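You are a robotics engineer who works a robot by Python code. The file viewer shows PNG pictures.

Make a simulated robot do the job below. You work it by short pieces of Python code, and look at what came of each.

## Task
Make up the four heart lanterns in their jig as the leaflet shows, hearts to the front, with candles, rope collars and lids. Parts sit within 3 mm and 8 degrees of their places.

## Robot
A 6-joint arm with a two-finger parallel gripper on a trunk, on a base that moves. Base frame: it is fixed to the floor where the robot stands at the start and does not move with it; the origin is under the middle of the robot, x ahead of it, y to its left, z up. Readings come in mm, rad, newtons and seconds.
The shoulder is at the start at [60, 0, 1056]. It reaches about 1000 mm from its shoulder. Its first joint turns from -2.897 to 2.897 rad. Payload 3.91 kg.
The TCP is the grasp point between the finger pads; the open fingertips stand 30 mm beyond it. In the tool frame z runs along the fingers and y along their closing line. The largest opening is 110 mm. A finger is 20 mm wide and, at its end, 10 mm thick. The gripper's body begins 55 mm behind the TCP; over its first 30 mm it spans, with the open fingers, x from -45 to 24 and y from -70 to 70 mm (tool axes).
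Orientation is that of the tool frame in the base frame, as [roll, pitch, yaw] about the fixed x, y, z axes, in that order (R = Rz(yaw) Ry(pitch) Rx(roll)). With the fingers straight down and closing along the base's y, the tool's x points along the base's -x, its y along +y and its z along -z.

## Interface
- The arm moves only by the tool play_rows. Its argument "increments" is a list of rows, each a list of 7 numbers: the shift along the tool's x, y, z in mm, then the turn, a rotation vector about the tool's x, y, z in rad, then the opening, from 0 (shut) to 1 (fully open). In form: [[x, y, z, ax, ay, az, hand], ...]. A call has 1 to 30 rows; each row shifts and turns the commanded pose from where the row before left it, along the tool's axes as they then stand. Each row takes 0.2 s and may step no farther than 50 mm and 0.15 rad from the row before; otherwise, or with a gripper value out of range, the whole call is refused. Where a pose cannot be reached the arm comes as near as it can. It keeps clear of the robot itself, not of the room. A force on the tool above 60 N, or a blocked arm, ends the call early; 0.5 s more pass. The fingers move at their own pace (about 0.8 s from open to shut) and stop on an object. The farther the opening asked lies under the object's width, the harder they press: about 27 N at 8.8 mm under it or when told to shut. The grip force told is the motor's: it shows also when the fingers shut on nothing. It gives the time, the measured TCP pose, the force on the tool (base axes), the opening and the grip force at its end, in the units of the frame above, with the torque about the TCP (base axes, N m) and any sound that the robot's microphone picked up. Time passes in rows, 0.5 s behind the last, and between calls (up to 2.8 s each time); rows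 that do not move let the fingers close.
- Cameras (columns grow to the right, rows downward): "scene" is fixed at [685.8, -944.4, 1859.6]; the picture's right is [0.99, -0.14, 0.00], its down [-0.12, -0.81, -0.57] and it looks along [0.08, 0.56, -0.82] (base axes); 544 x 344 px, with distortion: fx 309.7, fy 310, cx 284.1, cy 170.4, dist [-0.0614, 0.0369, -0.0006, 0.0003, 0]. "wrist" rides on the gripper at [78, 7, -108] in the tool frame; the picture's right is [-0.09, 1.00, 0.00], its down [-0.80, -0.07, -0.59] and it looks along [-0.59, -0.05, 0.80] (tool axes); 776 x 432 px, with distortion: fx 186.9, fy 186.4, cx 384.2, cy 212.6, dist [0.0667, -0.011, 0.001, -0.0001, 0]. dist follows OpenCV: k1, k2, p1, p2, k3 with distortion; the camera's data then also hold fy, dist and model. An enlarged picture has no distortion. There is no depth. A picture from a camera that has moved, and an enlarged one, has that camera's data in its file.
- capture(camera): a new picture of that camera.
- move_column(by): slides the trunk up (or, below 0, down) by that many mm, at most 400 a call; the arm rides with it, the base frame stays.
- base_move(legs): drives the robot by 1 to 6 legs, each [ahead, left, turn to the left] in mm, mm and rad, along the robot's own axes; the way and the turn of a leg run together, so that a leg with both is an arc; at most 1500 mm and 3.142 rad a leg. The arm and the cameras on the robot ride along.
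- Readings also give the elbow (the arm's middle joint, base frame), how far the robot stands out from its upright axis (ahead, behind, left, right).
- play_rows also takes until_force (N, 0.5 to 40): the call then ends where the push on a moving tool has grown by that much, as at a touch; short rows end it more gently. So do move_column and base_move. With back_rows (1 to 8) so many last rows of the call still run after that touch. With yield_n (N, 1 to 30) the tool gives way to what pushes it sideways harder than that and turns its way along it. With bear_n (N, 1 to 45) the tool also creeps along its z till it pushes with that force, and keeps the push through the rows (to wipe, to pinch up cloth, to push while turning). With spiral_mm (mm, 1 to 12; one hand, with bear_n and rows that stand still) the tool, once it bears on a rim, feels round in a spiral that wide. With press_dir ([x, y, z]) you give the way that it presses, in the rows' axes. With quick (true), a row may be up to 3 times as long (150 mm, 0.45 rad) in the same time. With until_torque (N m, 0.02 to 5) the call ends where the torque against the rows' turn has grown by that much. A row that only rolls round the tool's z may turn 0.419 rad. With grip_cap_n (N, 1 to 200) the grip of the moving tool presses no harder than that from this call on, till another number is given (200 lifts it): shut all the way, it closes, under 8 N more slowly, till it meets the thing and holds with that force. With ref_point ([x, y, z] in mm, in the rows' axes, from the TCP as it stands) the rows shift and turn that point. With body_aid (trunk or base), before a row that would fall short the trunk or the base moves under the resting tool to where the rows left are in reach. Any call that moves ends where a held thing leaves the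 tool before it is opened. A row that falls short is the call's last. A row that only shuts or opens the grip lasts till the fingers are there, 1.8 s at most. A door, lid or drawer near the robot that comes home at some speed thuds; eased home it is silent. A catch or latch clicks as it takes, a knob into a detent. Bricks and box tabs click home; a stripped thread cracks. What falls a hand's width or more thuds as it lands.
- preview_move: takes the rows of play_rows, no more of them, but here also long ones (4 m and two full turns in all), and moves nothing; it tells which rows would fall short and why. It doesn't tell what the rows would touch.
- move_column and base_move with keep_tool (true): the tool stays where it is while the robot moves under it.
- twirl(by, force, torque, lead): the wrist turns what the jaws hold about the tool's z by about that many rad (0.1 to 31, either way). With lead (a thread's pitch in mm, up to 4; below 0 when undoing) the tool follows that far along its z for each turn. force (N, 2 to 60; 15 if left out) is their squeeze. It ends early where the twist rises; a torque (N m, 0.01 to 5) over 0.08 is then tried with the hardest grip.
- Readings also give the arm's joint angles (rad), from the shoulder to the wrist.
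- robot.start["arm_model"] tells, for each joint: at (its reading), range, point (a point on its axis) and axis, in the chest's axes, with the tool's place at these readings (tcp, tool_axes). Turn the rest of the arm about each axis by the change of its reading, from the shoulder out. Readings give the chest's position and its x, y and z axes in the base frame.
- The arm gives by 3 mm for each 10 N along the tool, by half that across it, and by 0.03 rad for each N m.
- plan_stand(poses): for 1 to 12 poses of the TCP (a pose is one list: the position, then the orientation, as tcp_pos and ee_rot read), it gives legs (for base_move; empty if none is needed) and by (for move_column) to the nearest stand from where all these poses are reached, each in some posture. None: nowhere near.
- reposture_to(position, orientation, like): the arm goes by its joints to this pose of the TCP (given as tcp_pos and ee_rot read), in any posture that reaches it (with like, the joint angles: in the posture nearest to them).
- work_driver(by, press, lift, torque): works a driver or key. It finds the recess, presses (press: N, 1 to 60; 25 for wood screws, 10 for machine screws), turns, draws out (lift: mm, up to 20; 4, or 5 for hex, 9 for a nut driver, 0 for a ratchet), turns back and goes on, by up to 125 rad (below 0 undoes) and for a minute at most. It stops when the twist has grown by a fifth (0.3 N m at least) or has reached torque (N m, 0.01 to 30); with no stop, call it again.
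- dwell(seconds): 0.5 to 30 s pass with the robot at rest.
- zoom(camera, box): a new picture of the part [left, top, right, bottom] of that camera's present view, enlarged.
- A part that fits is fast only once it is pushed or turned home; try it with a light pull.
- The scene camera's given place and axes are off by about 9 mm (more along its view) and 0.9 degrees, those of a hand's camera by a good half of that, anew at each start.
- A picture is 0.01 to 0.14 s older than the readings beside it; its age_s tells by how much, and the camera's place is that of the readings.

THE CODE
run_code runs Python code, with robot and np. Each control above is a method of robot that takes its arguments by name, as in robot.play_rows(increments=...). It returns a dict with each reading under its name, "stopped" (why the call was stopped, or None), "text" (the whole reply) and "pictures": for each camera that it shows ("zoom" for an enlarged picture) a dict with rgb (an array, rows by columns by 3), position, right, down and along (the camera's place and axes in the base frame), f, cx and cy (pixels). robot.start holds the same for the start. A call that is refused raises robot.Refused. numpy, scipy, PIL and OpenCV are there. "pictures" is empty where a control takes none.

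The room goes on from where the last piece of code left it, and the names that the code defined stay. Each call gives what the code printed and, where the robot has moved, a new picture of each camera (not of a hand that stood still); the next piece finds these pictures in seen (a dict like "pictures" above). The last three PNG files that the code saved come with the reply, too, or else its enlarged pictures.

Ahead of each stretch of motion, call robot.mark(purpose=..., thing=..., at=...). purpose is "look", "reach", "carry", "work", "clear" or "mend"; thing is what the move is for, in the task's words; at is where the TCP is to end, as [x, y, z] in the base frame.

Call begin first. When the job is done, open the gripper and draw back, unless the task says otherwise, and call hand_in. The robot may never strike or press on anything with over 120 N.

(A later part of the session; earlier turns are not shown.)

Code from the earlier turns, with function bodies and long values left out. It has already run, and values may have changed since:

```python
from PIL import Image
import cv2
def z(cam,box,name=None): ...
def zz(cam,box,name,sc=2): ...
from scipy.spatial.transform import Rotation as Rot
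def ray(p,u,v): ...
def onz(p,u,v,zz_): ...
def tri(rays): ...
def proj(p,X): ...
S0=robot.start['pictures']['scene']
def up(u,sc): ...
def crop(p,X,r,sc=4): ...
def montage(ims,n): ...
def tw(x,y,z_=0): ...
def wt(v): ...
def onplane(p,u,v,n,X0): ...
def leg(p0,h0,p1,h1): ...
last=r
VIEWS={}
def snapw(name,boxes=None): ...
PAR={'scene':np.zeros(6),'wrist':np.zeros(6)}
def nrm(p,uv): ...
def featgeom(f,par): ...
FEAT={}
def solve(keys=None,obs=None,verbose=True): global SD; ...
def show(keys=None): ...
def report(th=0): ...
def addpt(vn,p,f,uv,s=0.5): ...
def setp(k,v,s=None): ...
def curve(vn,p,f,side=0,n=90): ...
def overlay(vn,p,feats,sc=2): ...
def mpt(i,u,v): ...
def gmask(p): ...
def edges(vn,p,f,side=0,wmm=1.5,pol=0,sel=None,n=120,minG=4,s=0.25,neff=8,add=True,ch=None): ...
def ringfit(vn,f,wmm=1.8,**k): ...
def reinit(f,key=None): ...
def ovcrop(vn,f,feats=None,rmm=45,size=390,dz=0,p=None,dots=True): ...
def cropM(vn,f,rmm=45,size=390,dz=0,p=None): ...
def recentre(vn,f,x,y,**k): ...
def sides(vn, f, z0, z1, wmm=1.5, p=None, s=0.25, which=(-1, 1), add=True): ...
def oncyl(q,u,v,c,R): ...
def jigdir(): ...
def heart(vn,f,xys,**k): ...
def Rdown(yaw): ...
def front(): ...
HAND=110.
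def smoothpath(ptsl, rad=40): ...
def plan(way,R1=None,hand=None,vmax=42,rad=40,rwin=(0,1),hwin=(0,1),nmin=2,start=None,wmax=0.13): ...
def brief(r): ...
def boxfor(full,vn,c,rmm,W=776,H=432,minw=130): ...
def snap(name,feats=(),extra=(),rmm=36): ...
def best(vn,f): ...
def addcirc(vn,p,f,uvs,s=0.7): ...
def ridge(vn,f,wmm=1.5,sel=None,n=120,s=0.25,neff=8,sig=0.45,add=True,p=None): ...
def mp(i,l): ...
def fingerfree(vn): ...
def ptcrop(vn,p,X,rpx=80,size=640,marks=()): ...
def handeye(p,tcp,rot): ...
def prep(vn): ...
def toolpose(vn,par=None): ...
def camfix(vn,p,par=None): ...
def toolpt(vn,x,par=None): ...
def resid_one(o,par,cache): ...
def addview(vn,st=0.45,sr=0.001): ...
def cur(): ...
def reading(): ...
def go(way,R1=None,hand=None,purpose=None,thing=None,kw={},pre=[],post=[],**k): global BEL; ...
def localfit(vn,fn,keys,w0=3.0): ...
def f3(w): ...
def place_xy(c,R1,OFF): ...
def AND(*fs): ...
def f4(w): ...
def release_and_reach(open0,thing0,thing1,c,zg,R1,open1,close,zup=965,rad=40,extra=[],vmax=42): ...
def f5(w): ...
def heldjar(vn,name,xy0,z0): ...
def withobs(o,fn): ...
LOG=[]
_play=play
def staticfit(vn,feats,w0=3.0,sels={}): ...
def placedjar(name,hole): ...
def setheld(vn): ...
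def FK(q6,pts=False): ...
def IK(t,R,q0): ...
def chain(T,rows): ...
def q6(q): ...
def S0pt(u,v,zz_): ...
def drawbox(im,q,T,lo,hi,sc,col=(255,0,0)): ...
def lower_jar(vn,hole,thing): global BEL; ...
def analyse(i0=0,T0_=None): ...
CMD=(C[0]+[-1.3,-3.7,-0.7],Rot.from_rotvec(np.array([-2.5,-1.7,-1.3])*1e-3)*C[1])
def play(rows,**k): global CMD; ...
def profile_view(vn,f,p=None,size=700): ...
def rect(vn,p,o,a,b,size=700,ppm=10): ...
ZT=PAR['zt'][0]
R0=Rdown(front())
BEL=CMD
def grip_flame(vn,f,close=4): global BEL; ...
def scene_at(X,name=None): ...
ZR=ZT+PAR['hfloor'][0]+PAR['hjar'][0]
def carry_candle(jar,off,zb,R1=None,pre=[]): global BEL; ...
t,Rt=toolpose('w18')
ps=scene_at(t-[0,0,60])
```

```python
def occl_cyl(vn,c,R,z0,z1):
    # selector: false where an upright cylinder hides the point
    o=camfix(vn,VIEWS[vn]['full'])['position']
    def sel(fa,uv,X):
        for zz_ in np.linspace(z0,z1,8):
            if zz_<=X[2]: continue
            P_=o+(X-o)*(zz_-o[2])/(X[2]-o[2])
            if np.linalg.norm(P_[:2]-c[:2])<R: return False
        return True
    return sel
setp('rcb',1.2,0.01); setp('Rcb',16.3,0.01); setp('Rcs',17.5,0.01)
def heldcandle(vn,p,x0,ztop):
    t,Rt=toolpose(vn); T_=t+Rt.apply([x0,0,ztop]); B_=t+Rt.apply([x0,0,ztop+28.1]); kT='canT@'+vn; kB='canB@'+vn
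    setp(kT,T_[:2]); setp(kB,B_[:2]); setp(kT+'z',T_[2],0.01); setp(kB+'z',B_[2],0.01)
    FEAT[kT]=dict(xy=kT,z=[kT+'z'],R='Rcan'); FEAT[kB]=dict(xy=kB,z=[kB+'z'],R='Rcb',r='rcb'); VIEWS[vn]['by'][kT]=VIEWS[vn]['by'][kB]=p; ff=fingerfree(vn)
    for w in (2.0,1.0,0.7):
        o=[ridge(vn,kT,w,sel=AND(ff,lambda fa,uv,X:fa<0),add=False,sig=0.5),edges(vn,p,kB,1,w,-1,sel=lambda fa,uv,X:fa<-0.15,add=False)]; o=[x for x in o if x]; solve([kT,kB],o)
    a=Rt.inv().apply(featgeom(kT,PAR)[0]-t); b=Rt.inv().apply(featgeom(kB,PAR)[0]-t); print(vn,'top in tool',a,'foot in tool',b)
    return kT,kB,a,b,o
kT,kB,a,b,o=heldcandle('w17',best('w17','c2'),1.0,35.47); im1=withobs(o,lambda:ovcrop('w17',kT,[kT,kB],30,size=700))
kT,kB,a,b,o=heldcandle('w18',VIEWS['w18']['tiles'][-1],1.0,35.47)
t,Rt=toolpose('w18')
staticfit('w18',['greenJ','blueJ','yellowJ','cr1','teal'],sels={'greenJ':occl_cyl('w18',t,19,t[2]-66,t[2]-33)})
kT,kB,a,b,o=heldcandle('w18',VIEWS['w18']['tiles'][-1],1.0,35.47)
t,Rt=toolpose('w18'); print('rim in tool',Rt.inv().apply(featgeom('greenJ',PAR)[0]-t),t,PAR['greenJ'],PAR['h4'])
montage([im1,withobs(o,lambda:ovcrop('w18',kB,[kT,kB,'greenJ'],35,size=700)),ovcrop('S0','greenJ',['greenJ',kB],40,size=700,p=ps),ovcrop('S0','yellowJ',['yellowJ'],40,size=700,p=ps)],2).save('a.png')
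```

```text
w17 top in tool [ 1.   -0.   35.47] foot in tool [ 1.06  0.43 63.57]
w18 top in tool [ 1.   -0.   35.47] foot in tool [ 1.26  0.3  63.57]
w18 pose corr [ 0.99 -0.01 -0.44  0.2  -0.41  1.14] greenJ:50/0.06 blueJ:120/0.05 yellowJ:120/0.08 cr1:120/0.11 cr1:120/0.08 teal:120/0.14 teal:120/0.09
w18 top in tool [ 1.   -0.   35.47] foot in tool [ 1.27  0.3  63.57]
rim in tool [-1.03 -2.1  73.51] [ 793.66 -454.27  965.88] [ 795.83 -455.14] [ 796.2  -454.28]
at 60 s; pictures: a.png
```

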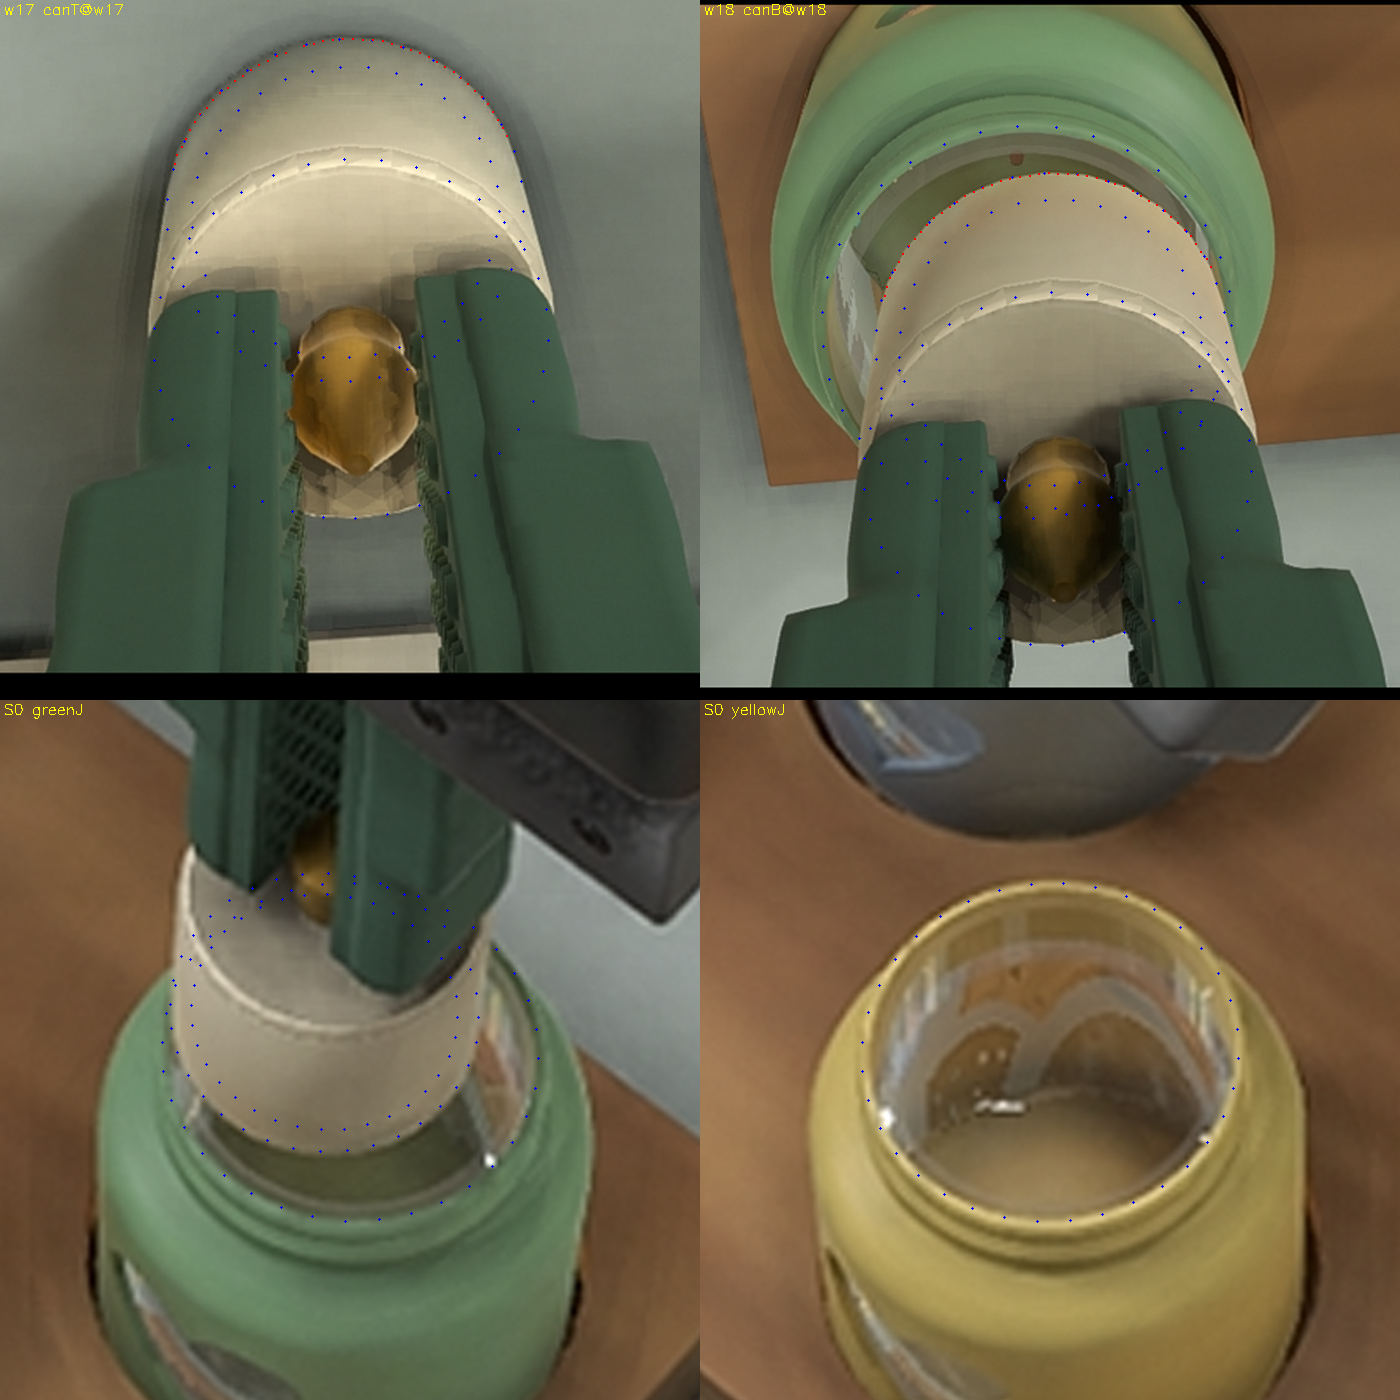

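```python
def quickpose(vn,feats,sels={},extra=()):
    snap(vn,feats,extra=extra); staticfit(vn,feats,sels=sels); Image.new('RGB',(8,8)).save('a.png'); return toolpose(vn)
BEL=toolpose('w18'); t,Rt=BEL; COFF=np.array([0.8,0.1,64.8])
d=featgeom('greenJ',PAR)[0]+[0,0,2.5]-(t+Rt.apply(COFF)); print(d)
go([t+d*[0.85,0.85,1]],None,None,'carry','candle',vmax=2.5)
t,Rt=quickpose('w19',['blueJ','yellowJ','cr1','teal'])
print('rim in tool',Rt.inv().apply(featgeom('greenJ',PAR)[0]-t),t)
```

```text
[ 2.83 -0.41 -6.21]
t 61.7 tcp [799.1, -453.7, 960.1] rot [3.141, -0.002, -2.405] F [0.1, -0.1, 0.4] T [0.01, -0.02, 0.0] open 9.4 grip 16.9 stopped None
   vs chain [0.5 0.8 1. ] [-1.  2.  0.]
   rows 5 err [3.03 0.92 0.43] mrad [-0.87  1.71 -0.12]
w19 pose corr [-0.25  0.02 -0.3   0.25  0.09  0.5 ] blueJ:120/0.04 yellowJ:120/0.07 cr1:120/0.10 cr1:120/0.09 teal:120/0.13 teal:120/0.10
rim in tool [ 2.65  0.37 67.01] [ 798.14 -453.62  959.38]
at 62 s; pictures: scene, wrist, a.png
```

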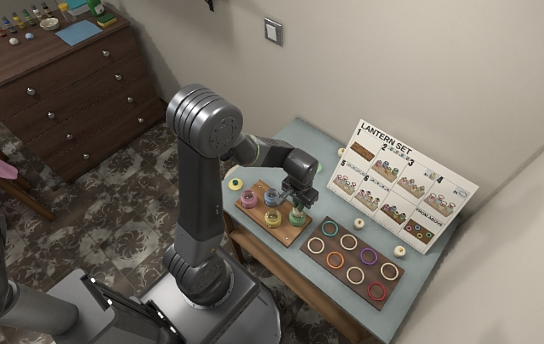

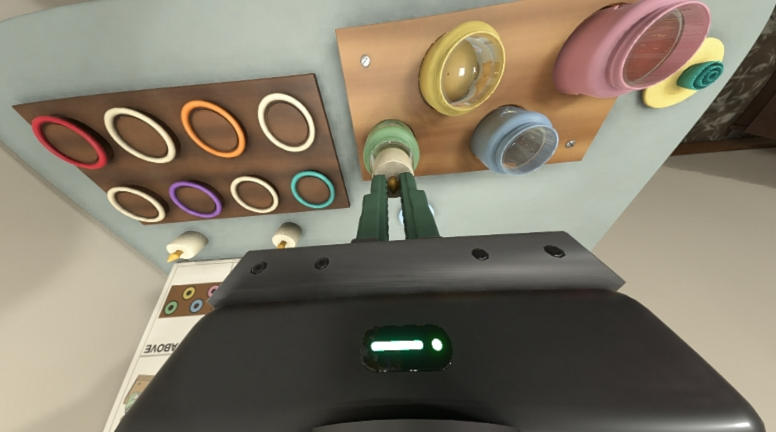

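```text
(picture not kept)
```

```python
def vlog():
    m={}
    for vn,V in VIEWS.items():
        if V['cam']=='wrist':
            for i,L in enumerate(LOG):
                if np.allclose(L['tcp'],V['tcp']): m[i]=vn
    return m
def analyse2():
    m=vlog(); C=toolpose('w5'); C=(C[0]+[-1.3,-3.7,-0.7],Rot.from_rotvec(np.array([-2.5,-1.7,-1.3])*1e-3)*C[1]); out=[]
    for i,L in enumerate(LOG):
        A=toolpose(m[i]) if i in m else (np.array(L['tcp']),Rot.from_euler('xyz',L['rot'])); qa=IK(*A,q6(L['q'])); ch=[C]+chain(C,L['rows'])
        if L['stopped']:
            j=np.argmin([abs(c[0][2]-A[0][2]) for c in ch]); C=(np.r_[ch[j][0][:2],A[0][2]],ch[j][1]); ch=ch[:j+1]
        else: C=ch[-1]
        qs=np.array([IK(*c,qa) for c in ch]); qc=IK(*C,qa)
        # travel of each joint since its last reversal
        tr=[]
        for j in range(6):
            d=np.diff(qs[:,j]); d=d[np.abs(d)>2e-5]; s=0
            for x in d[::-1]:
                if s*x<0: break
                s+=x
            tr.append(s*1e3)
        rad=A[0][:2]-[484,-646]; rad/=np.linalg.norm(rad); e=A[0]-C[0]
        print('%4s n%2d'%(m.get(i,''),len(L['rows'])),'S' if L['stopped'] else ' ','rad/tan/z %5.1f %5.1f %5.1f'%(e[:2]@rad,e[1]*rad[0]-e[0]*rad[1],e[2]),' q',' '.join('%4.0f'%x for x in (qa-qc)*1e3),' | ',' '.join('%5.0f'%x for x in tr))
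    return C
C=analyse2(); print(C[0],CMD[0])
```

```text
w6 n11   rad/tan/z  -1.4   0.0  -0.5  q    1    1    1    5    2   -1  |     55    61   638   -10  -386     0
  w7 n 4   rad/tan/z   0.2  -0.1   0.1  q   -1   -1    2   -7   -4    9  |     -1    27    -8     2   -23    -7
  w8 n 8 S rad/tan/z  -0.3   0.5   0.0  q   -3   -1    4   -7   -6   11  |     -2    38     9    -1   -48     3
     n 1   rad/tan/z   0.7   0.2  -1.2  q   -1    5   -1   -4   -4    6  |      0     0     0     0     0     0
  w9 n14   rad/tan/z  -0.9   1.1  -0.3  q   -2   -3    7   -2   -6    5  |     -0   686     2    -0   -29  -464
 w10 n 5   rad/tan/z  -0.9  -0.7  -0.6  q    1   -1    4   -0   -2    1  |     -0    80    16     0   -96    -2
 w11 n13   rad/tan/z  -1.1  -0.9   2.4  q    4   -7   -1    6   11  -11  |   -151    63  1116    -3  -639   609
 w12 n 9 S rad/tan/z  -0.7  -0.6   0.0  q    3   -0   -2    7    6  -11  |      0    43     3     0   -46    -0
     n 1   rad/tan/z   0.6   0.0  -0.5  q   -1    1    2   -3   -8    2  |      0     0     0     0     0     0
 w13 n17   rad/tan/z   2.2   0.6  -0.8  q   -0    6  -11    2    4   -4  |      0   716    21    -4  -111   227
 w14 n16   rad/tan/z   0.6  -0.8  -1.3  q    2    4   -0   -2   -4   -2  |    349    69  1228     4  -691  -573
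 w15 n 8 S rad/tan/z  -0.3  -0.2   0.0  q    0   -1    2   -0   -4   -1  |     -2    41     6     0   -47     2
     n 1   rad/tan/z   0.3  -0.3  -0.6  q    1    1    1   -1   -5   -1  |      0     0     0     0     0     0
 w16 n11   rad/tan/z  -0.0  -1.1  -2.4  q    3    4    0    3   -4   -5  |    164   316    10     0  -100  -152
 w17 n 3   rad/tan/z   0.3   1.6  -0.8  q   -2    3   -4    2    4    1  |     -2    20     3     0   -23     2
 w18 n11   rad/tan/z  -2.7   1.5   0.5  q   -5   -6    7    1   -1    4  |   -160    29   457    -0  -218   161
 w19 n 5   rad/tan/z  -0.5   1.3   0.2  q   -3   -1   -0    2    2    0  |      5    17     0     0   -17    -5
[ 799.19 -454.45  959.2 ] [ 798.62 -454.42  959.22]
at 62 s; pictures: none, as the robot has not moved
```

```python
CMD=C
def play(rows,**k):
    global CMD
    r=_play(rows,**k); A=reading(); ch=chain(CMD,rows)
    if r['stopped']:
        P_=np.array([CMD[0]]+[c[0] for c in ch]); tt=np.linspace(0,len(P_)-1,len(P_)*20); Q=np.stack([np.interp(tt,np.arange(len(P_)),P_[:,i]) for i in range(3)],1)
        j=np.argmin(np.linalg.norm((Q-A[0])*[.2,.2,1],axis=1)); CMD=(Q[j],ch[max(0,int(round(tt[j]))-1)][1])
    else: CMD=ch[-1]
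    e=A[0]-CMD[0]; er=(A[1]*CMD[1].inv()).as_rotvec()
    LOG.append(dict(rows=rows,kw=k,tcp=r['tcp_pos'],rot=r['ee_rot'],q=r['joint angles'],stopped=r['stopped'],F=r['contact_force'],e=e,er=er,cmd=CMD))
    return r
def radtan(p):
    rad=np.r_[p[:2]-[484,-646],0]; rad/=np.linalg.norm(rad); return rad,np.cross([0,0,1],rad)
def errnow(vn):
    A=toolpose(vn); r_,t_=radtan(A[0]); e=A[0]-CMD[0]; return np.array([e@r_,e@t_,e[2]]),(A[1]*CMD[1].inv()).as_rotvec()
BIAS=np.array([-0.4,0,-0.3])
def expect(vn=None,kt=0.4):
    # where the arm is expected to settle for the present command
    r_,t_=radtan(CMD[0]); e=BIAS.copy(); er=np.zeros(3)
    if vn: e0,er=errnow(vn); e=e+np.array([0.15,kt,0.15])*(e0-BIAS); er=er*0.6
    return CMD[0]+e[0]*r_+e[1]*t_+[0,0,e[2]],Rot.from_rotvec(er)*CMD[1]
BEL=expect('w19',0.7); t,Rt=BEL; rim=featgeom('greenJ',PAR)[0]
d=rim-(t+Rt.apply(COFF)); print(d)
go([t+[d[0],d[1],-1],t+d-[0,0,22]],None,None,'carry','candle',vmax=4.5,rad=1,kw=dict(until_force=3))
t,Rt=quickpose('w20',['blueJ','yellowJ','cr1','teal'],extra=[[325,130,455,202]])
print('rim in tool',Rt.inv().apply(rim-t),t,errnow('w20'))
ovcrop('w20','greenJ',rmm=35,size=700,p=VIEWS['w20']['tiles'][-1]).save('a.png')
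```

```text
[-1.85 -0.75 -1.8 ]
t 63.8 tcp [796.1, -454.6, 936.1] rot [3.141, -0.002, -2.405] F [-0.2, 0.1, -0.6] T [0.01, 0.0, 0.02] open 9.4 grip 16.7 stopped None
   rows 9 err [-0.44  0.07  0.93] mrad [-0.68  1.1  -0.15]
w20 pose corr [ 0.61 -0.4  -0.56  0.01 -0.14  0.18] blueJ:115/0.04 yellowJ:120/0.06 cr1:120/0.11 cr1:120/0.10 teal:120/0.14 teal:120/0.11
rim in tool [ 0.48  0.42 43.9 ] [ 796.51 -455.1   936.28] (array([-0.68,  0.54,  0.88]), array([-0.,  0.,  0.]))
at 64 s; pictures: scene, wrist, a.png
```

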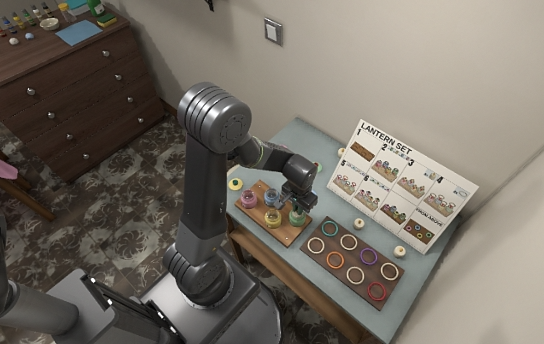

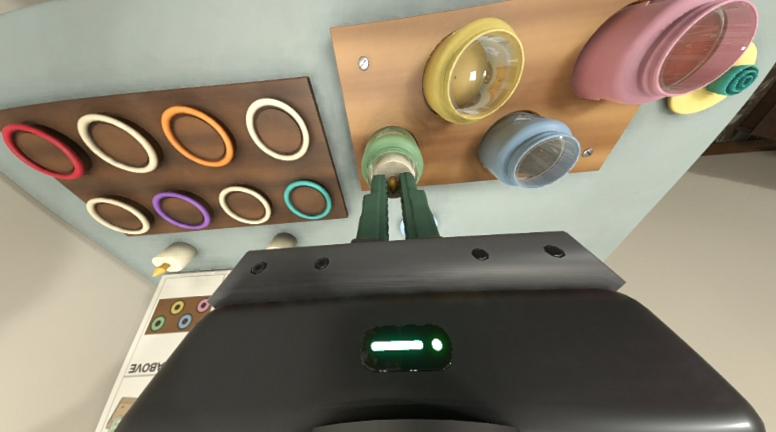

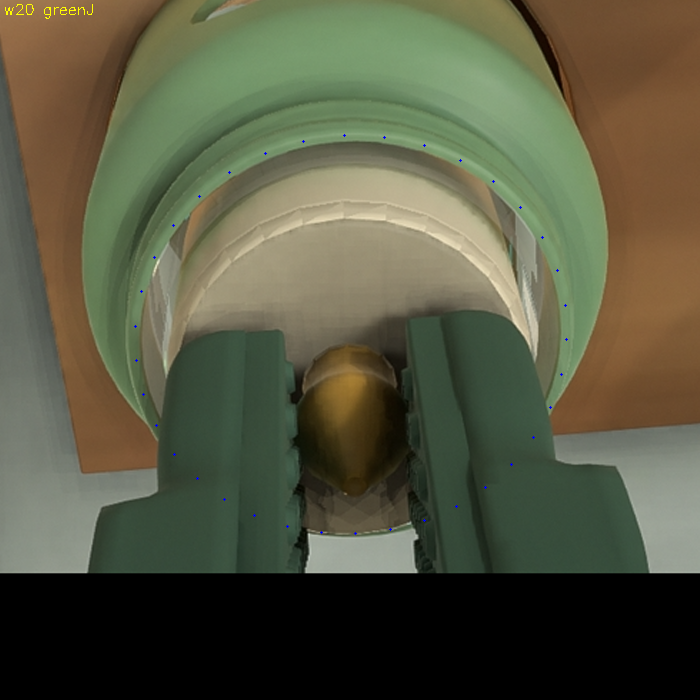

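```python
BEL=toolpose('w20'); t,Rt=BEL; d=Rt.apply([0.15,0.25,0])
rows,X,Rs=plan([t+d-[0,0,5],t+d-[0,0,29]],vmax=4.8,rad=1); rows=[r_ for r_ in rows]
dn=list(Rt.inv().apply([0,0,-1.5]))+[0,0,0,HAND/110]
robot.mark(purpose='carry',thing='candle',at=[float(x) for x in t+d-[0,0,36]])
play(rows+[dn]*6,until_force=2.5)
t,Rt=quickpose('w21',['blueJ','yellowJ','cr1','teal'],extra=[[325,140,455,212]])
print('rim in tool',Rt.inv().apply(rim-t),t,errnow('w21'),'candle foot above jar bottom',t[2]-64.8-(ZR-60))
ps=scene_at(rim)
montage([ovcrop('w21','greenJ',rmm=35,size=700,p=VIEWS['w21']['tiles'][-1]),ovcrop('S0','greenJ',rmm=50,size=700,p=ps,dz=-20)],2).save('a.png')
```

```text
t 67.3 tcp [797.2, -454.0, 900.9] rot [3.141, -0.002, -2.405] F [-0.5, -0.4, 0.9] T [-0.05, 0.0, -0.04] open 9.4 grip 17.0 stopped stopped in row 15: the force on the tool changed by as much as was asked; the commanded pose now lies on the row's line, as far along as the tool got
w21 pose corr [-0.17 -0.83 -0.5  -0.24 -0.27  0.43] blueJ:117/0.06 yellowJ:120/0.07 cr1:120/0.10 cr1:120/0.13 teal:113/0.14 teal:120/0.14
rim in tool [0.5  0.08 8.33] [ 796.25 -454.86  900.7 ] (array([-0.63,  0.67, -0.23]), array([-0.,  0.,  0.])) candle foot above jar bottom 3.5254948954135443
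at 67 s; pictures: scene, wrist, a.png
```

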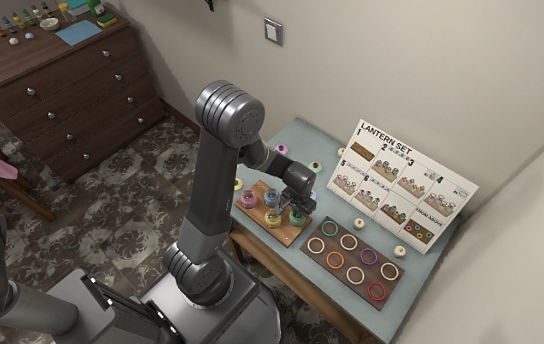

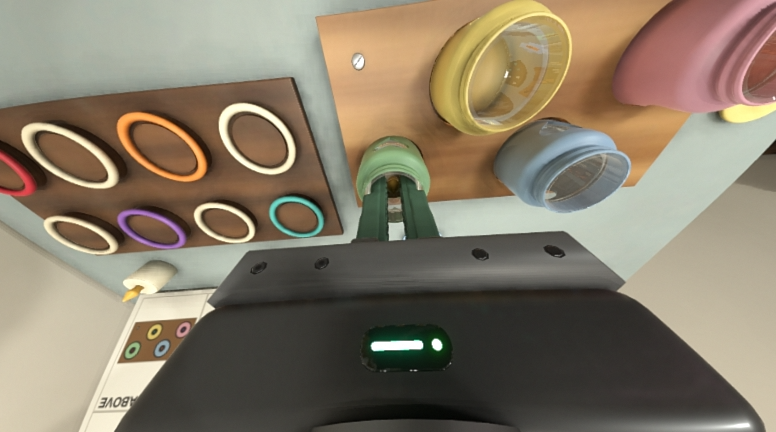

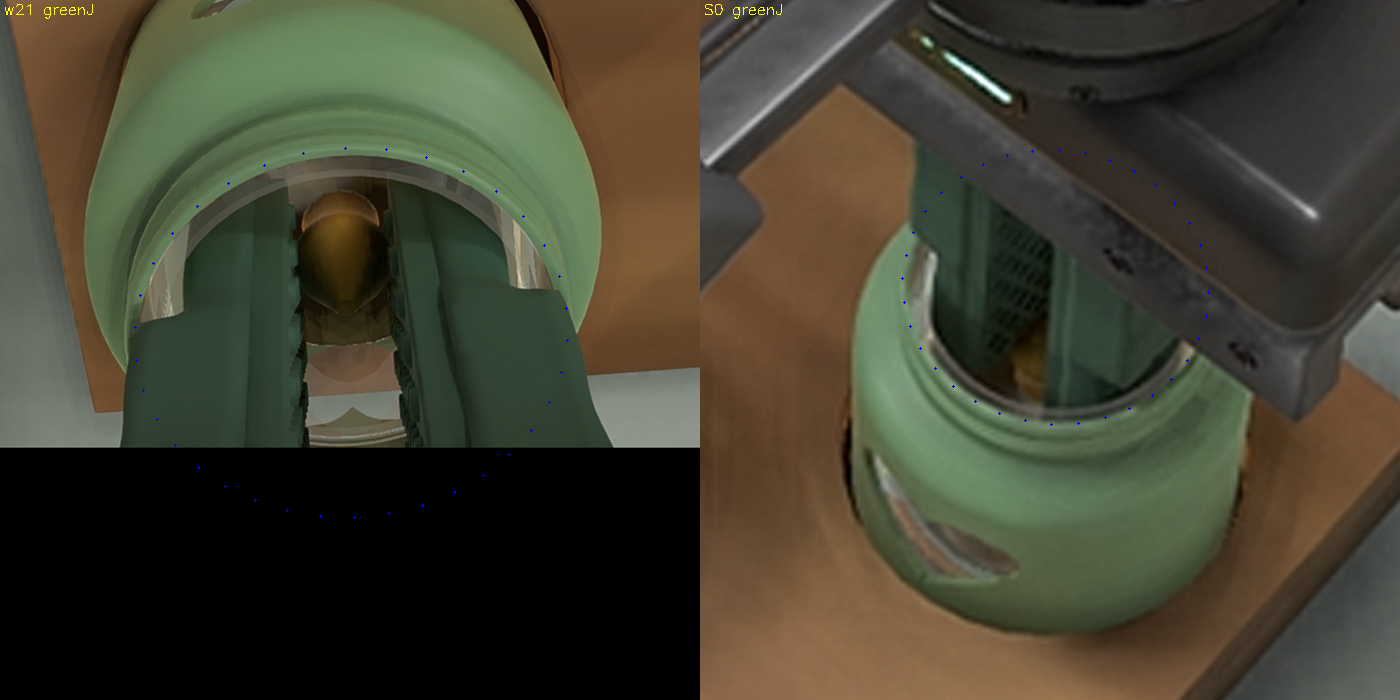

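```python
robot.mark(purpose='clear',thing='candle',at=[float(x) for x in t+[0,0,50]])
play([[0,0,0,0,0,0,11.2/110]])
t,Rt=quickpose('w22',['blueJ','yellowJ','cr1'],extra=[[325,140,455,212]])
print('rim in tool',Rt.inv().apply(rim-t),t,errnow('w22'))
ovcrop('w22','greenJ',rmm=30,size=800,p=VIEWS['w22']['tiles'][-1]).save('a.png')
```

```text
t 68.3 tcp [797.5, -453.9, 901.1] rot [3.141, -0.004, -2.405] F [0.3, -0.2, 0.2] T [-0.03, 0.0, -0.02] open 10.4 grip 2.2 stopped None mean force: [0.28, -0.34, 0.65]
w22 pose corr [ 0.17 -0.48 -0.77 -0.19 -0.05  0.38] blueJ:118/0.07 yellowJ:120/0.06 cr1:120/0.11 cr1:120/0.11
rim in tool [1.22 0.2  8.3 ] [ 796.88 -454.46  900.67] (array([ 0.11,  0.68, -0.26]), array([-0.,  0.,  0.]))
at 68 s; pictures: scene, wrist, a.png
```

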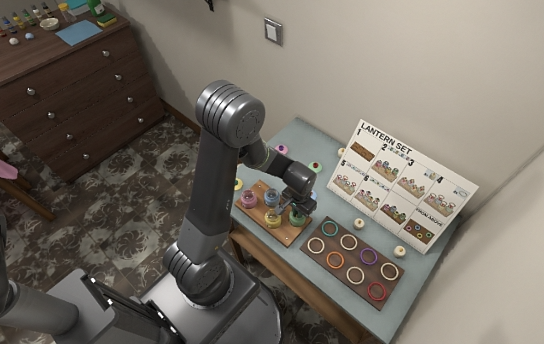

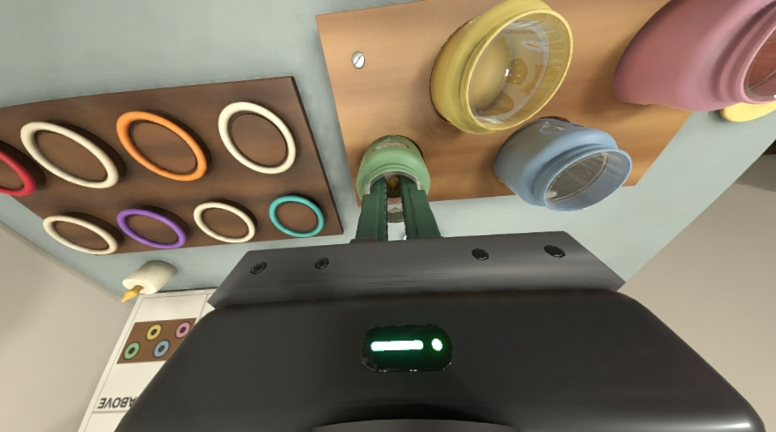

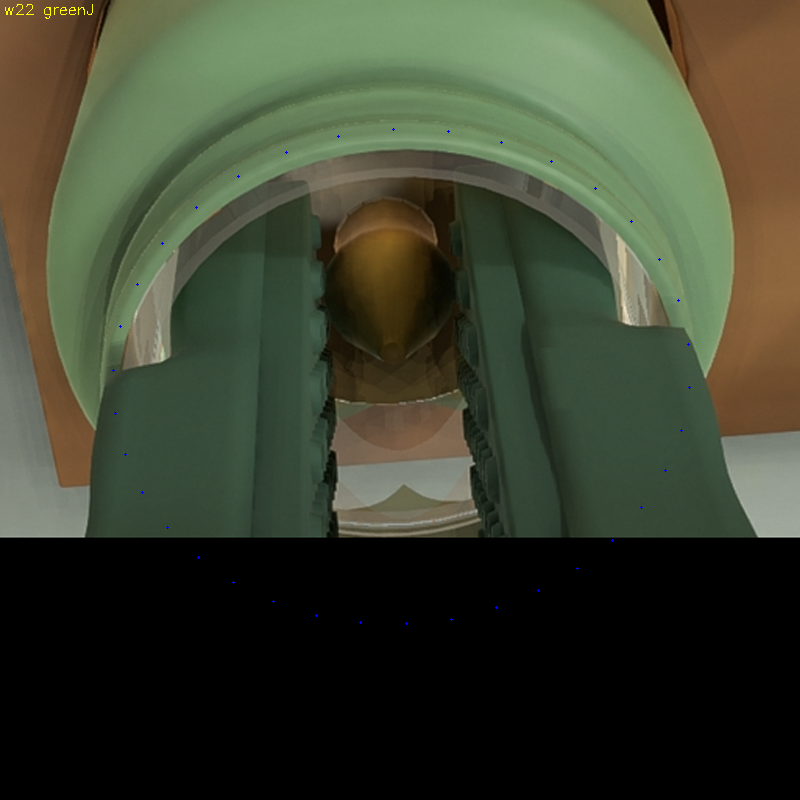

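```python
play([[0,0,0,0,0,0,10.0/110]])
t,Rt=quickpose('w23',['blueJ','yellowJ','cr1'],extra=[[325,140,455,212]])
print('rim in tool',Rt.inv().apply(rim-t),t,errnow('w23')); print(last['text'])
ovcrop('w23','greenJ',rmm=30,size=800,p=VIEWS['w23']['tiles'][-1]).save('a.png')
```

```text
t 68.7 tcp [797.1, -454.2, 901.0] rot [3.141, -0.004, -2.405] F [0.0, 0.9, 1.6] T [-0.03, 0.0, -0.02] open 10.4 grip 2.4 stopped None mean force: [0.56, 0.32, 1.29]
w23 pose corr [ 0.2  -0.43 -0.7  -0.18 -0.15  0.6 ] blueJ:117/0.07 yellowJ:120/0.05 cr1:120/0.11 cr1:120/0.12
rim in tool [0.78 0.15 8.18] [ 796.52 -454.71  900.55] (array([-0.33,  0.66, -0.38]), array([-0.,  0.,  0.]))
t: 68.7
tcp_pos: [797.1, -454.2, 901.0]
ee_rot: [3.141, -0.004, -2.405]
contact_force: [0.0, 0.9, 1.6]
mean force: [0.56, 0.32, 1.29]
ft_torque: [-0.03, 0.0, -0.02]
opening: 10.4
gripper_force: 2.4
joint angles: [0.0, 0.614, 0.0, 1.957, -0.002, 0.571, -0.002]
elbow: [640.8, -510.0, 1435.5]
joints allow a turn about the tool's z of: [2.967, -2.967]
trunk travel left (down, up): [-471.0, 69.0]
robot x, y, heading: [439.4, -686.5, 0.73]
stands out: [467.0, 280.0, 280.0, 280.0]
chest position: [441.4, -685.5, 1056.5]
chest axes: [[0.7433, 0.669, -0.0009], [-0.669, 0.7433, 0.0001], [0.0007, 0.0005, 1.0]]
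at 69 s; pictures: scene, wrist, a.png
```

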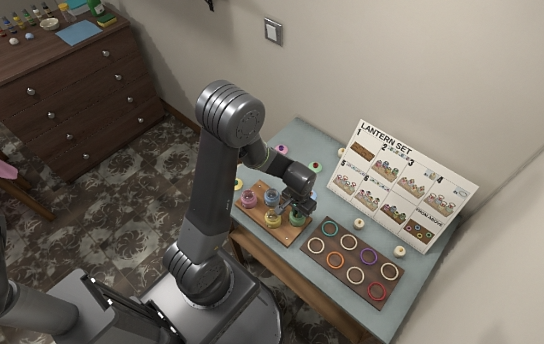

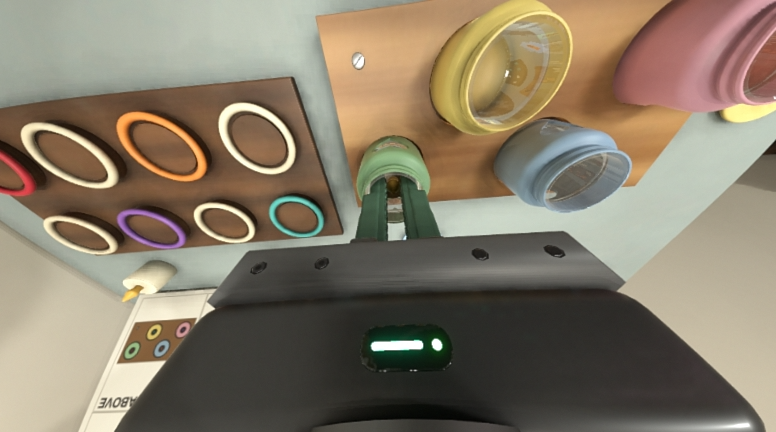

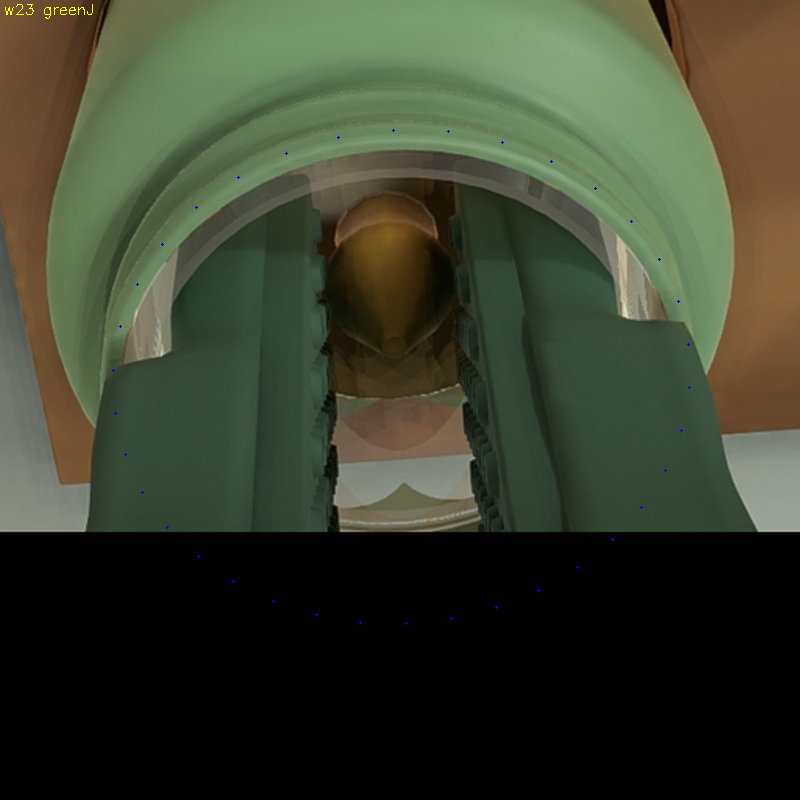

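```python
r=robot.capture(camera='wrist'); print({k:v for k,v in r.items() if k!='pictures'})
def gap(vn):
    p=VIEWS[vn]['tiles'][-1]; return p
A=gap('w21')['rgb'].astype(np.float32).mean(2)
for vn in ('w22','w23'):
    B=gap(vn)['rgb'].astype(np.float32).mean(2); out=[]
    for (x0,x1,y0,y1) in ((255,375,350,430),(445,580,330,430)):
        res=cv2.matchTemplate(B[y0-3:y1+3,x0-15:x1+15],A[y0:y1,x0:x1],cv2.TM_CCOEFF_NORMED); j=np.unravel_index(res.argmax(),res.shape); a,b,c=res[j[0],j[1]-1:j[1]+2]; out.append(j[1]-15+0.5*(a-c)/(a-2*b+c))
    print(vn,out,(out[1]-out[0])/(gap(vn)['f']/128))
montage([Image.fromarray(gap(v)['rgb']) for v in ('w21','w22','w23')],1).save('a.png')
```

```text
{'stopped': None, 'text': 'taken', 'taken': ''}
w22 [np.float64(-4.354458332061768), np.float64(4.135777145624161)] 0.9666015664358257
w23 [np.float64(-4.066919319331646), np.float64(3.936334900557995)] 0.9111594237711235
at 69 s; pictures: a.png
```

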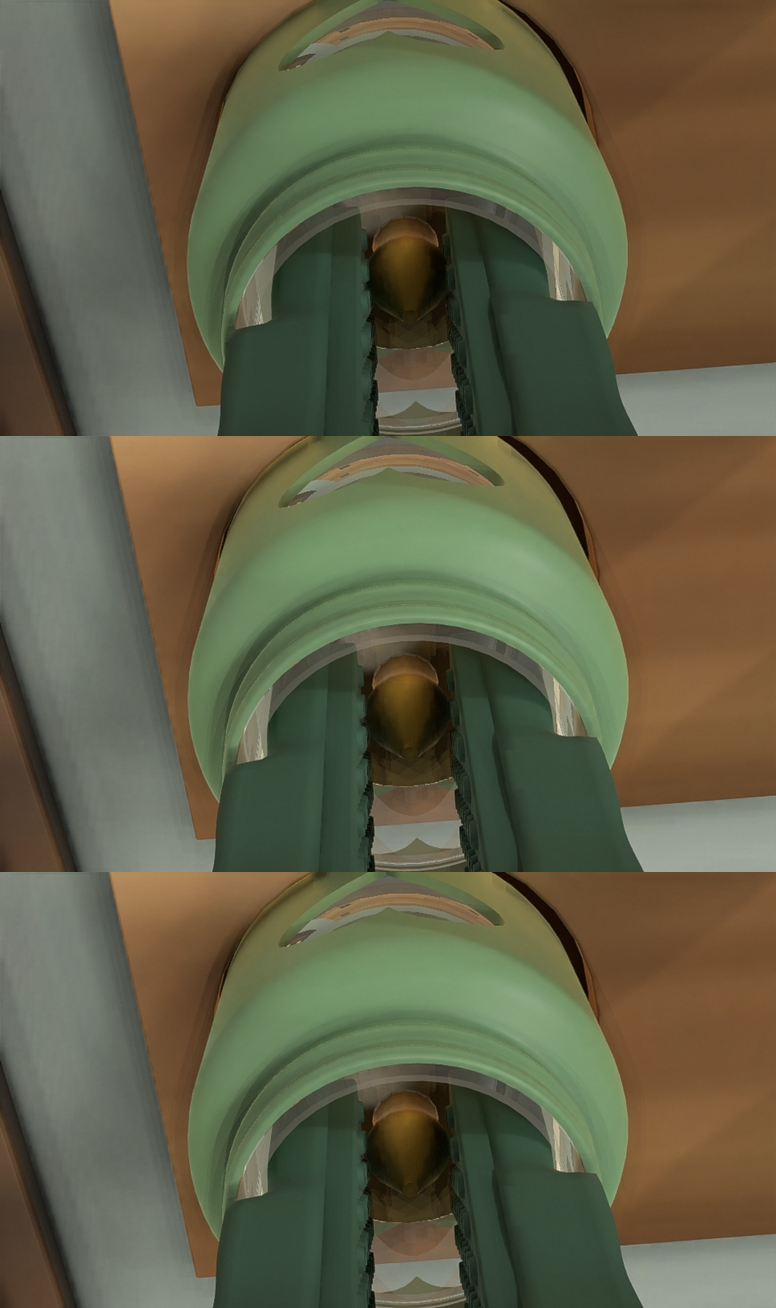

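```python
last=robot.dwell(seconds=1.0); brief(last)
```

```text
t 69.7 tcp [797.1, -454.2, 900.9] rot [3.141, -0.004, -2.405] F [1.1, -0.4, 1.2] T [-0.03, -0.03, 0.02] open 10.4 grip 2.6 stopped None mean force: [0.34, 0.33, 1.29]
at 70 s; pictures: scene, wrist
```

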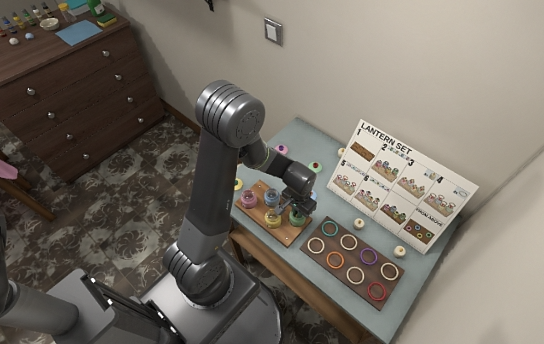

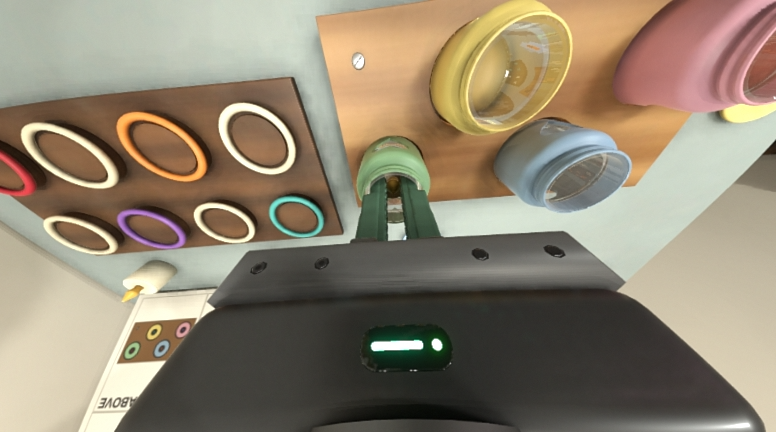

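```python
play([[0,0,0,0,0,0,6.6/110]]*2)
play([[0,0,0,0,0,0,9.9/110]]*3)
```

```text
t 70.5 tcp [796.7, -453.8, 900.9] rot [-3.14, -0.002, -2.405] F [-0.6, 0.2, 1.3] T [-0.02, -0.01, 0.02] open 10.0 grip 9.2 stopped None mean force: [0.24, -0.4, 1.38]
t 72.3 tcp [797.3, -454.5, 900.9] rot [-3.135, 0.001, -2.404] F [0.3, 0.8, 1.9] T [0.03, 0.0, -0.01] open 9.9 grip 3.0 stopped None mean force: [-0.28, 0.37, 1.11]
at 72 s; pictures: scene, wrist
```

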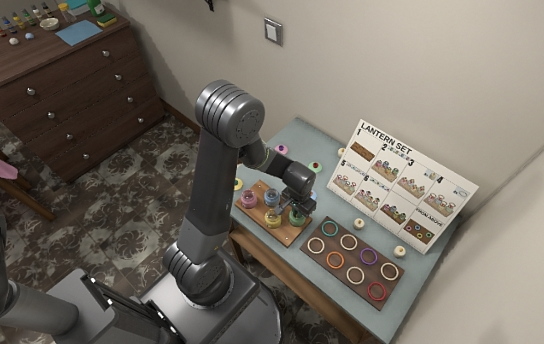

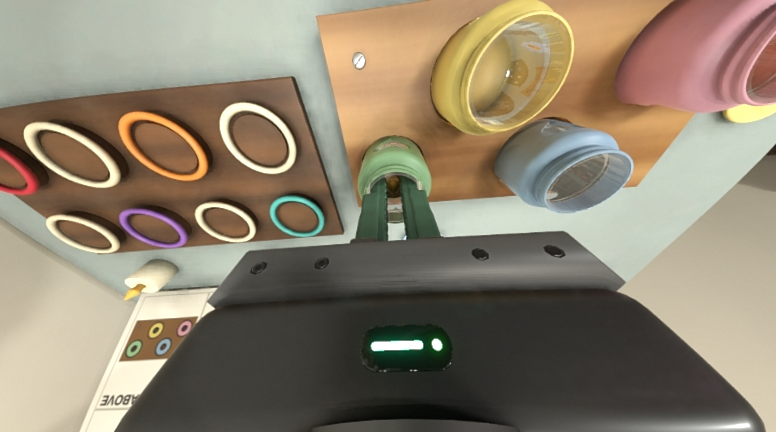

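```python
last=robot.dwell(seconds=0.5); brief(last)
t,Rt=quickpose('w24',['blueJ','yellowJ','cr1'],extra=[[325,140,455,212]])
print('rim in tool',Rt.inv().apply(rim-t),t,errnow('w24'))
def gapdiff(vn):
    B=gap(vn)['rgb'].astype(np.float32).mean(2); out=[]
    for (x0,x1,y0,y1) in ((255,375,350,430),(445,580,330,430)):
        res=cv2.matchTemplate(B[y0-3:y1+3,x0-15:x1+15],A[y0:y1,x0:x1],cv2.TM_CCOEFF_NORMED); j=np.unravel_index(res.argmax(),res.shape); a,b,c=res[j[0],j[1]-1:j[1]+2]; out.append(j[1]-15+0.5*(a-c)/(a-2*b+c))
    print(vn,out,(out[1]-out[0])/(gap(vn)['f']/128))
gapdiff('w24')
montage([Image.fromarray(gap(v)['rgb']).crop((200,100,620,436)).resize((840,672),Image.BICUBIC).point(lambda v:int(255*(v/255)**0.6)) for v in ('w21','w22','w23','w24')],2).save('a.png')
```

```text
t 72.8 tcp [797.3, -454.5, 900.9] rot [-3.135, 0.001, -2.404] F [0.1, 0.4, 2.0] T [-0.01, 0.0, 0.03] open 9.8 grip 2.5 stopped None mean force: [-0.26, 0.77, 1.49]
w24 pose corr [ 0.04 -0.57 -0.62 -0.18  0.39 -0.67] blueJ:117/0.10 yellowJ:120/0.06 cr1:120/0.11 cr1:120/0.11
rim in tool [0.68 0.52 8.13] [ 796.65 -455.04  900.5 ] (array([-0.39,  0.31, -0.42]), array([-0., -0.,  0.]))
w24 [np.float64(-3.7924072444438934), np.float64(3.578667014837265)] 0.8391866096130822
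at 73 s; pictures: scene, wrist, a.png
```

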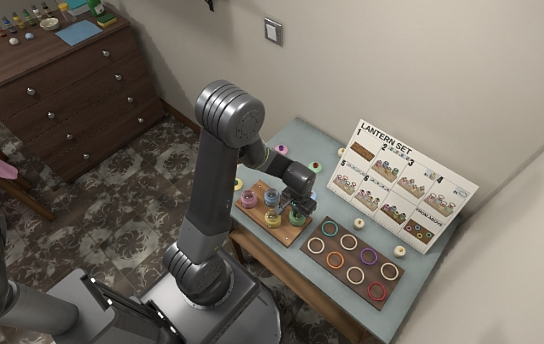

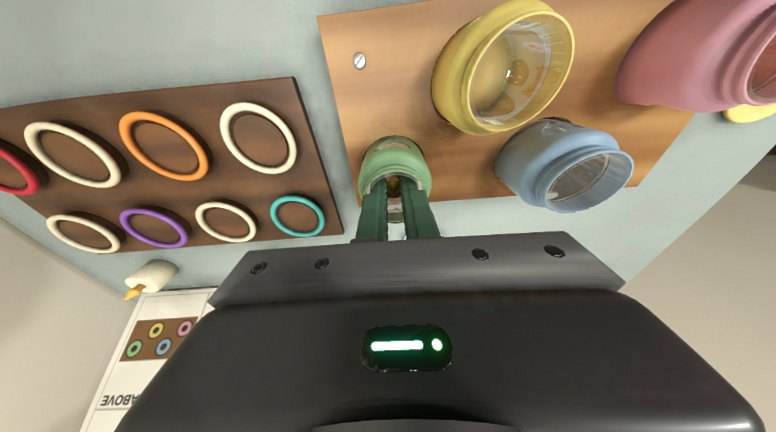

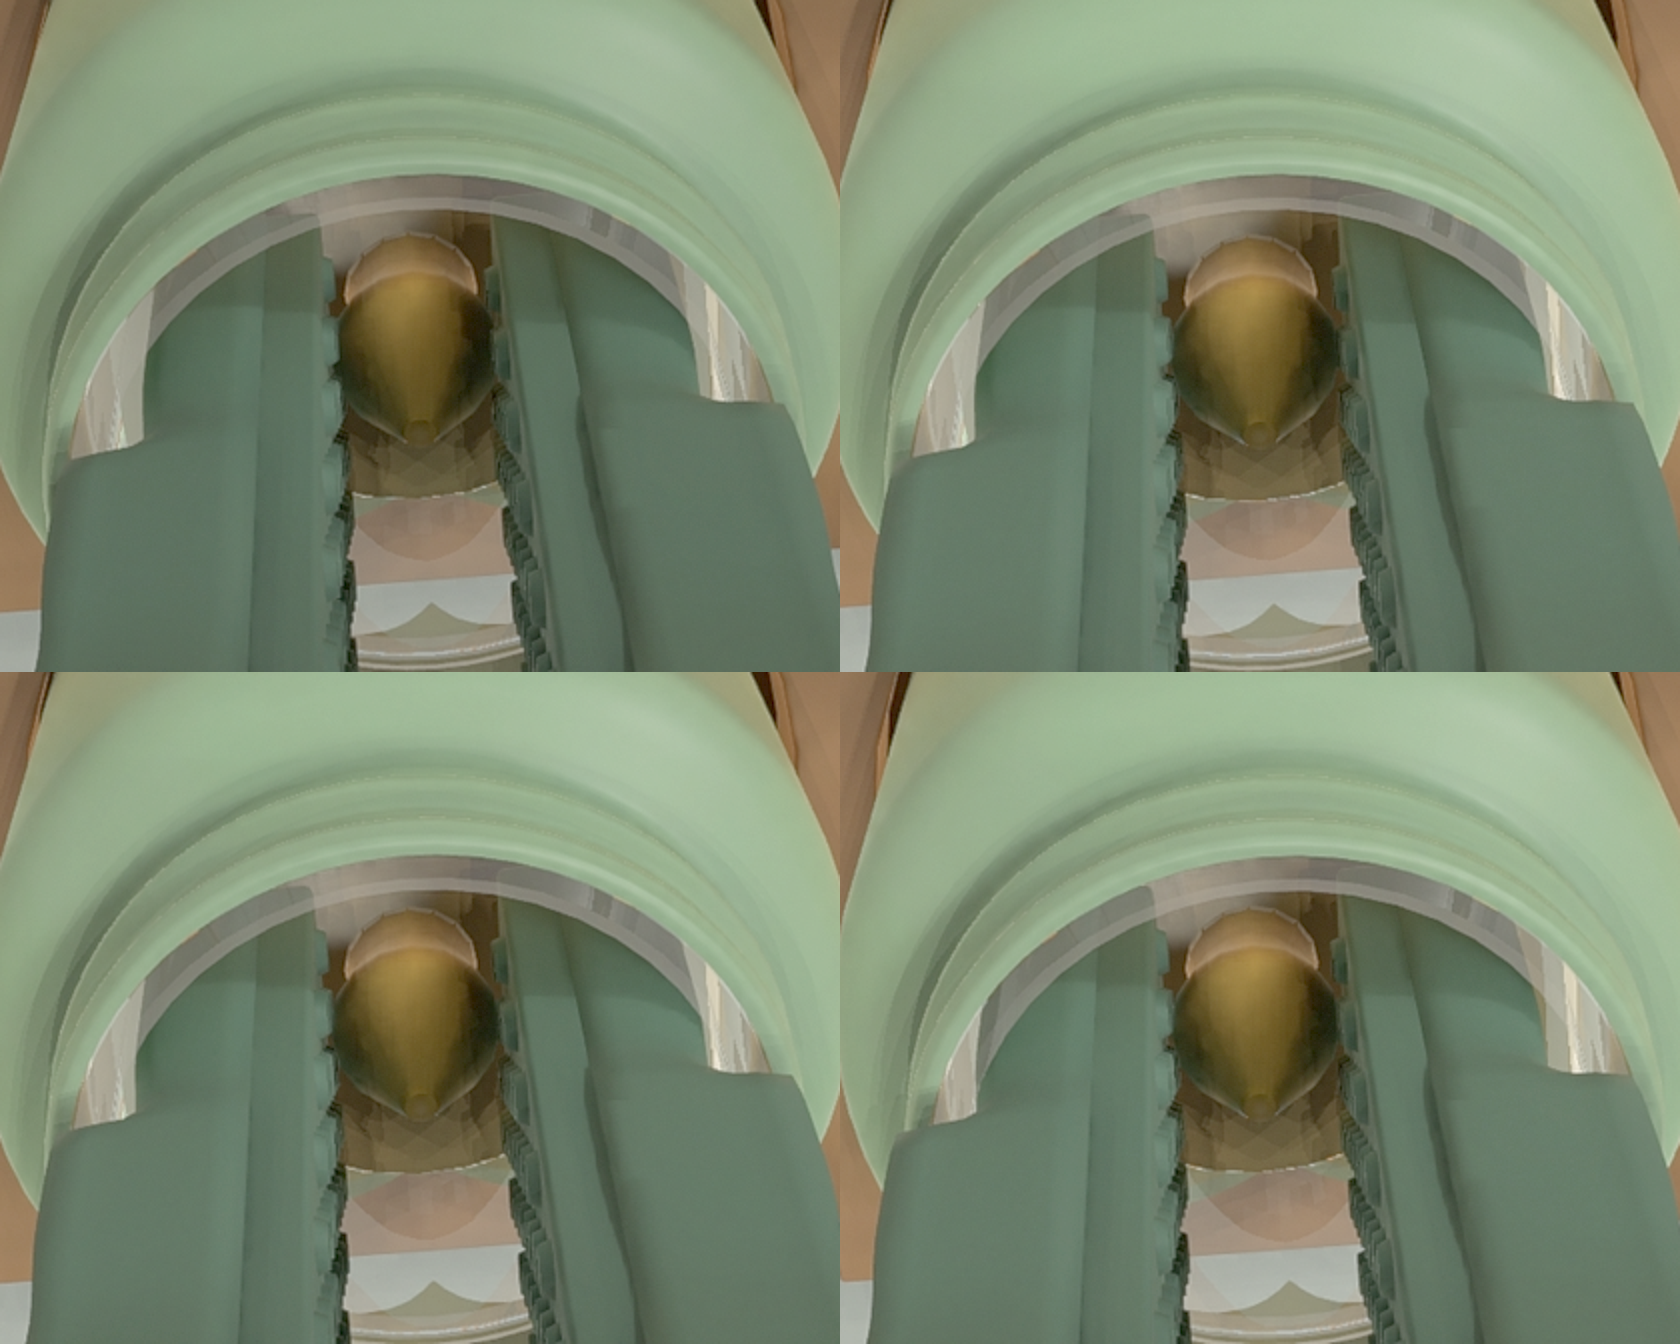

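```python
play([[0,0,0,0,0,0,14.2/110]]*2)
t,Rt=quickpose('w25',['blueJ','yellowJ','cr1'],extra=[[325,140,455,212]])
print('rim in tool',Rt.inv().apply(rim-t),t,errnow('w25')); gapdiff('w25')
montage([Image.fromarray(gap(v)['rgb']).crop((200,100,620,436)).resize((840,672),Image.BICUBIC).point(lambda v:int(255*(v/255)**0.6)) for v in ('w24','w25')],2).save('a.png')
```

```text
t 73.7 tcp [797.8, -456.2, 900.6] rot [-3.14, 0.004, -2.406] F [-0.6, -0.2, 1.4] T [-0.02, 0.01, 0.03] open 12.9 grip 0.1 stopped None mean force: [-0.48, 0.34, 1.31]
w25 pose corr [-0.3   0.14  0.07 -0.02  0.21  0.37] blueJ:117/0.09 yellowJ:120/0.09 cr1:120/0.11 cr1:120/0.11
rim in tool [0.69 0.88 8.05] [ 796.9  -455.35  900.43] (array([-0.34, -0.08, -0.49]), array([ 0., -0.,  0.]))
Traceback (most recent call last):
  File "code62", line 4, in <module>
    print('rim in tool',Rt.inv().apply(rim-t),t,errnow('w25')); gapdiff('w25')
                                                                ~~~~~~~^^^^^^^
  File "code61", line 8, in gapdiff
    res=cv2.matchTemplate(B[y0-3:y1+3,x0-15:x1+15],A[y0:y1,x0:x1],cv2.TM_CCOEFF_NORMED); j=np.unravel_index(res.argmax(),res.shape); a,b,c=res[j[0],j[1]-1:j[1]+2]; out.append(j[1]-15+0.5*(a-c)/(a-2*b+c))
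                                                                                                                                     ^^^^^
ValueError: not enough values to unpack (expected 3, got 0)
at 74 s; pictures: scene, wrist, a.png
```

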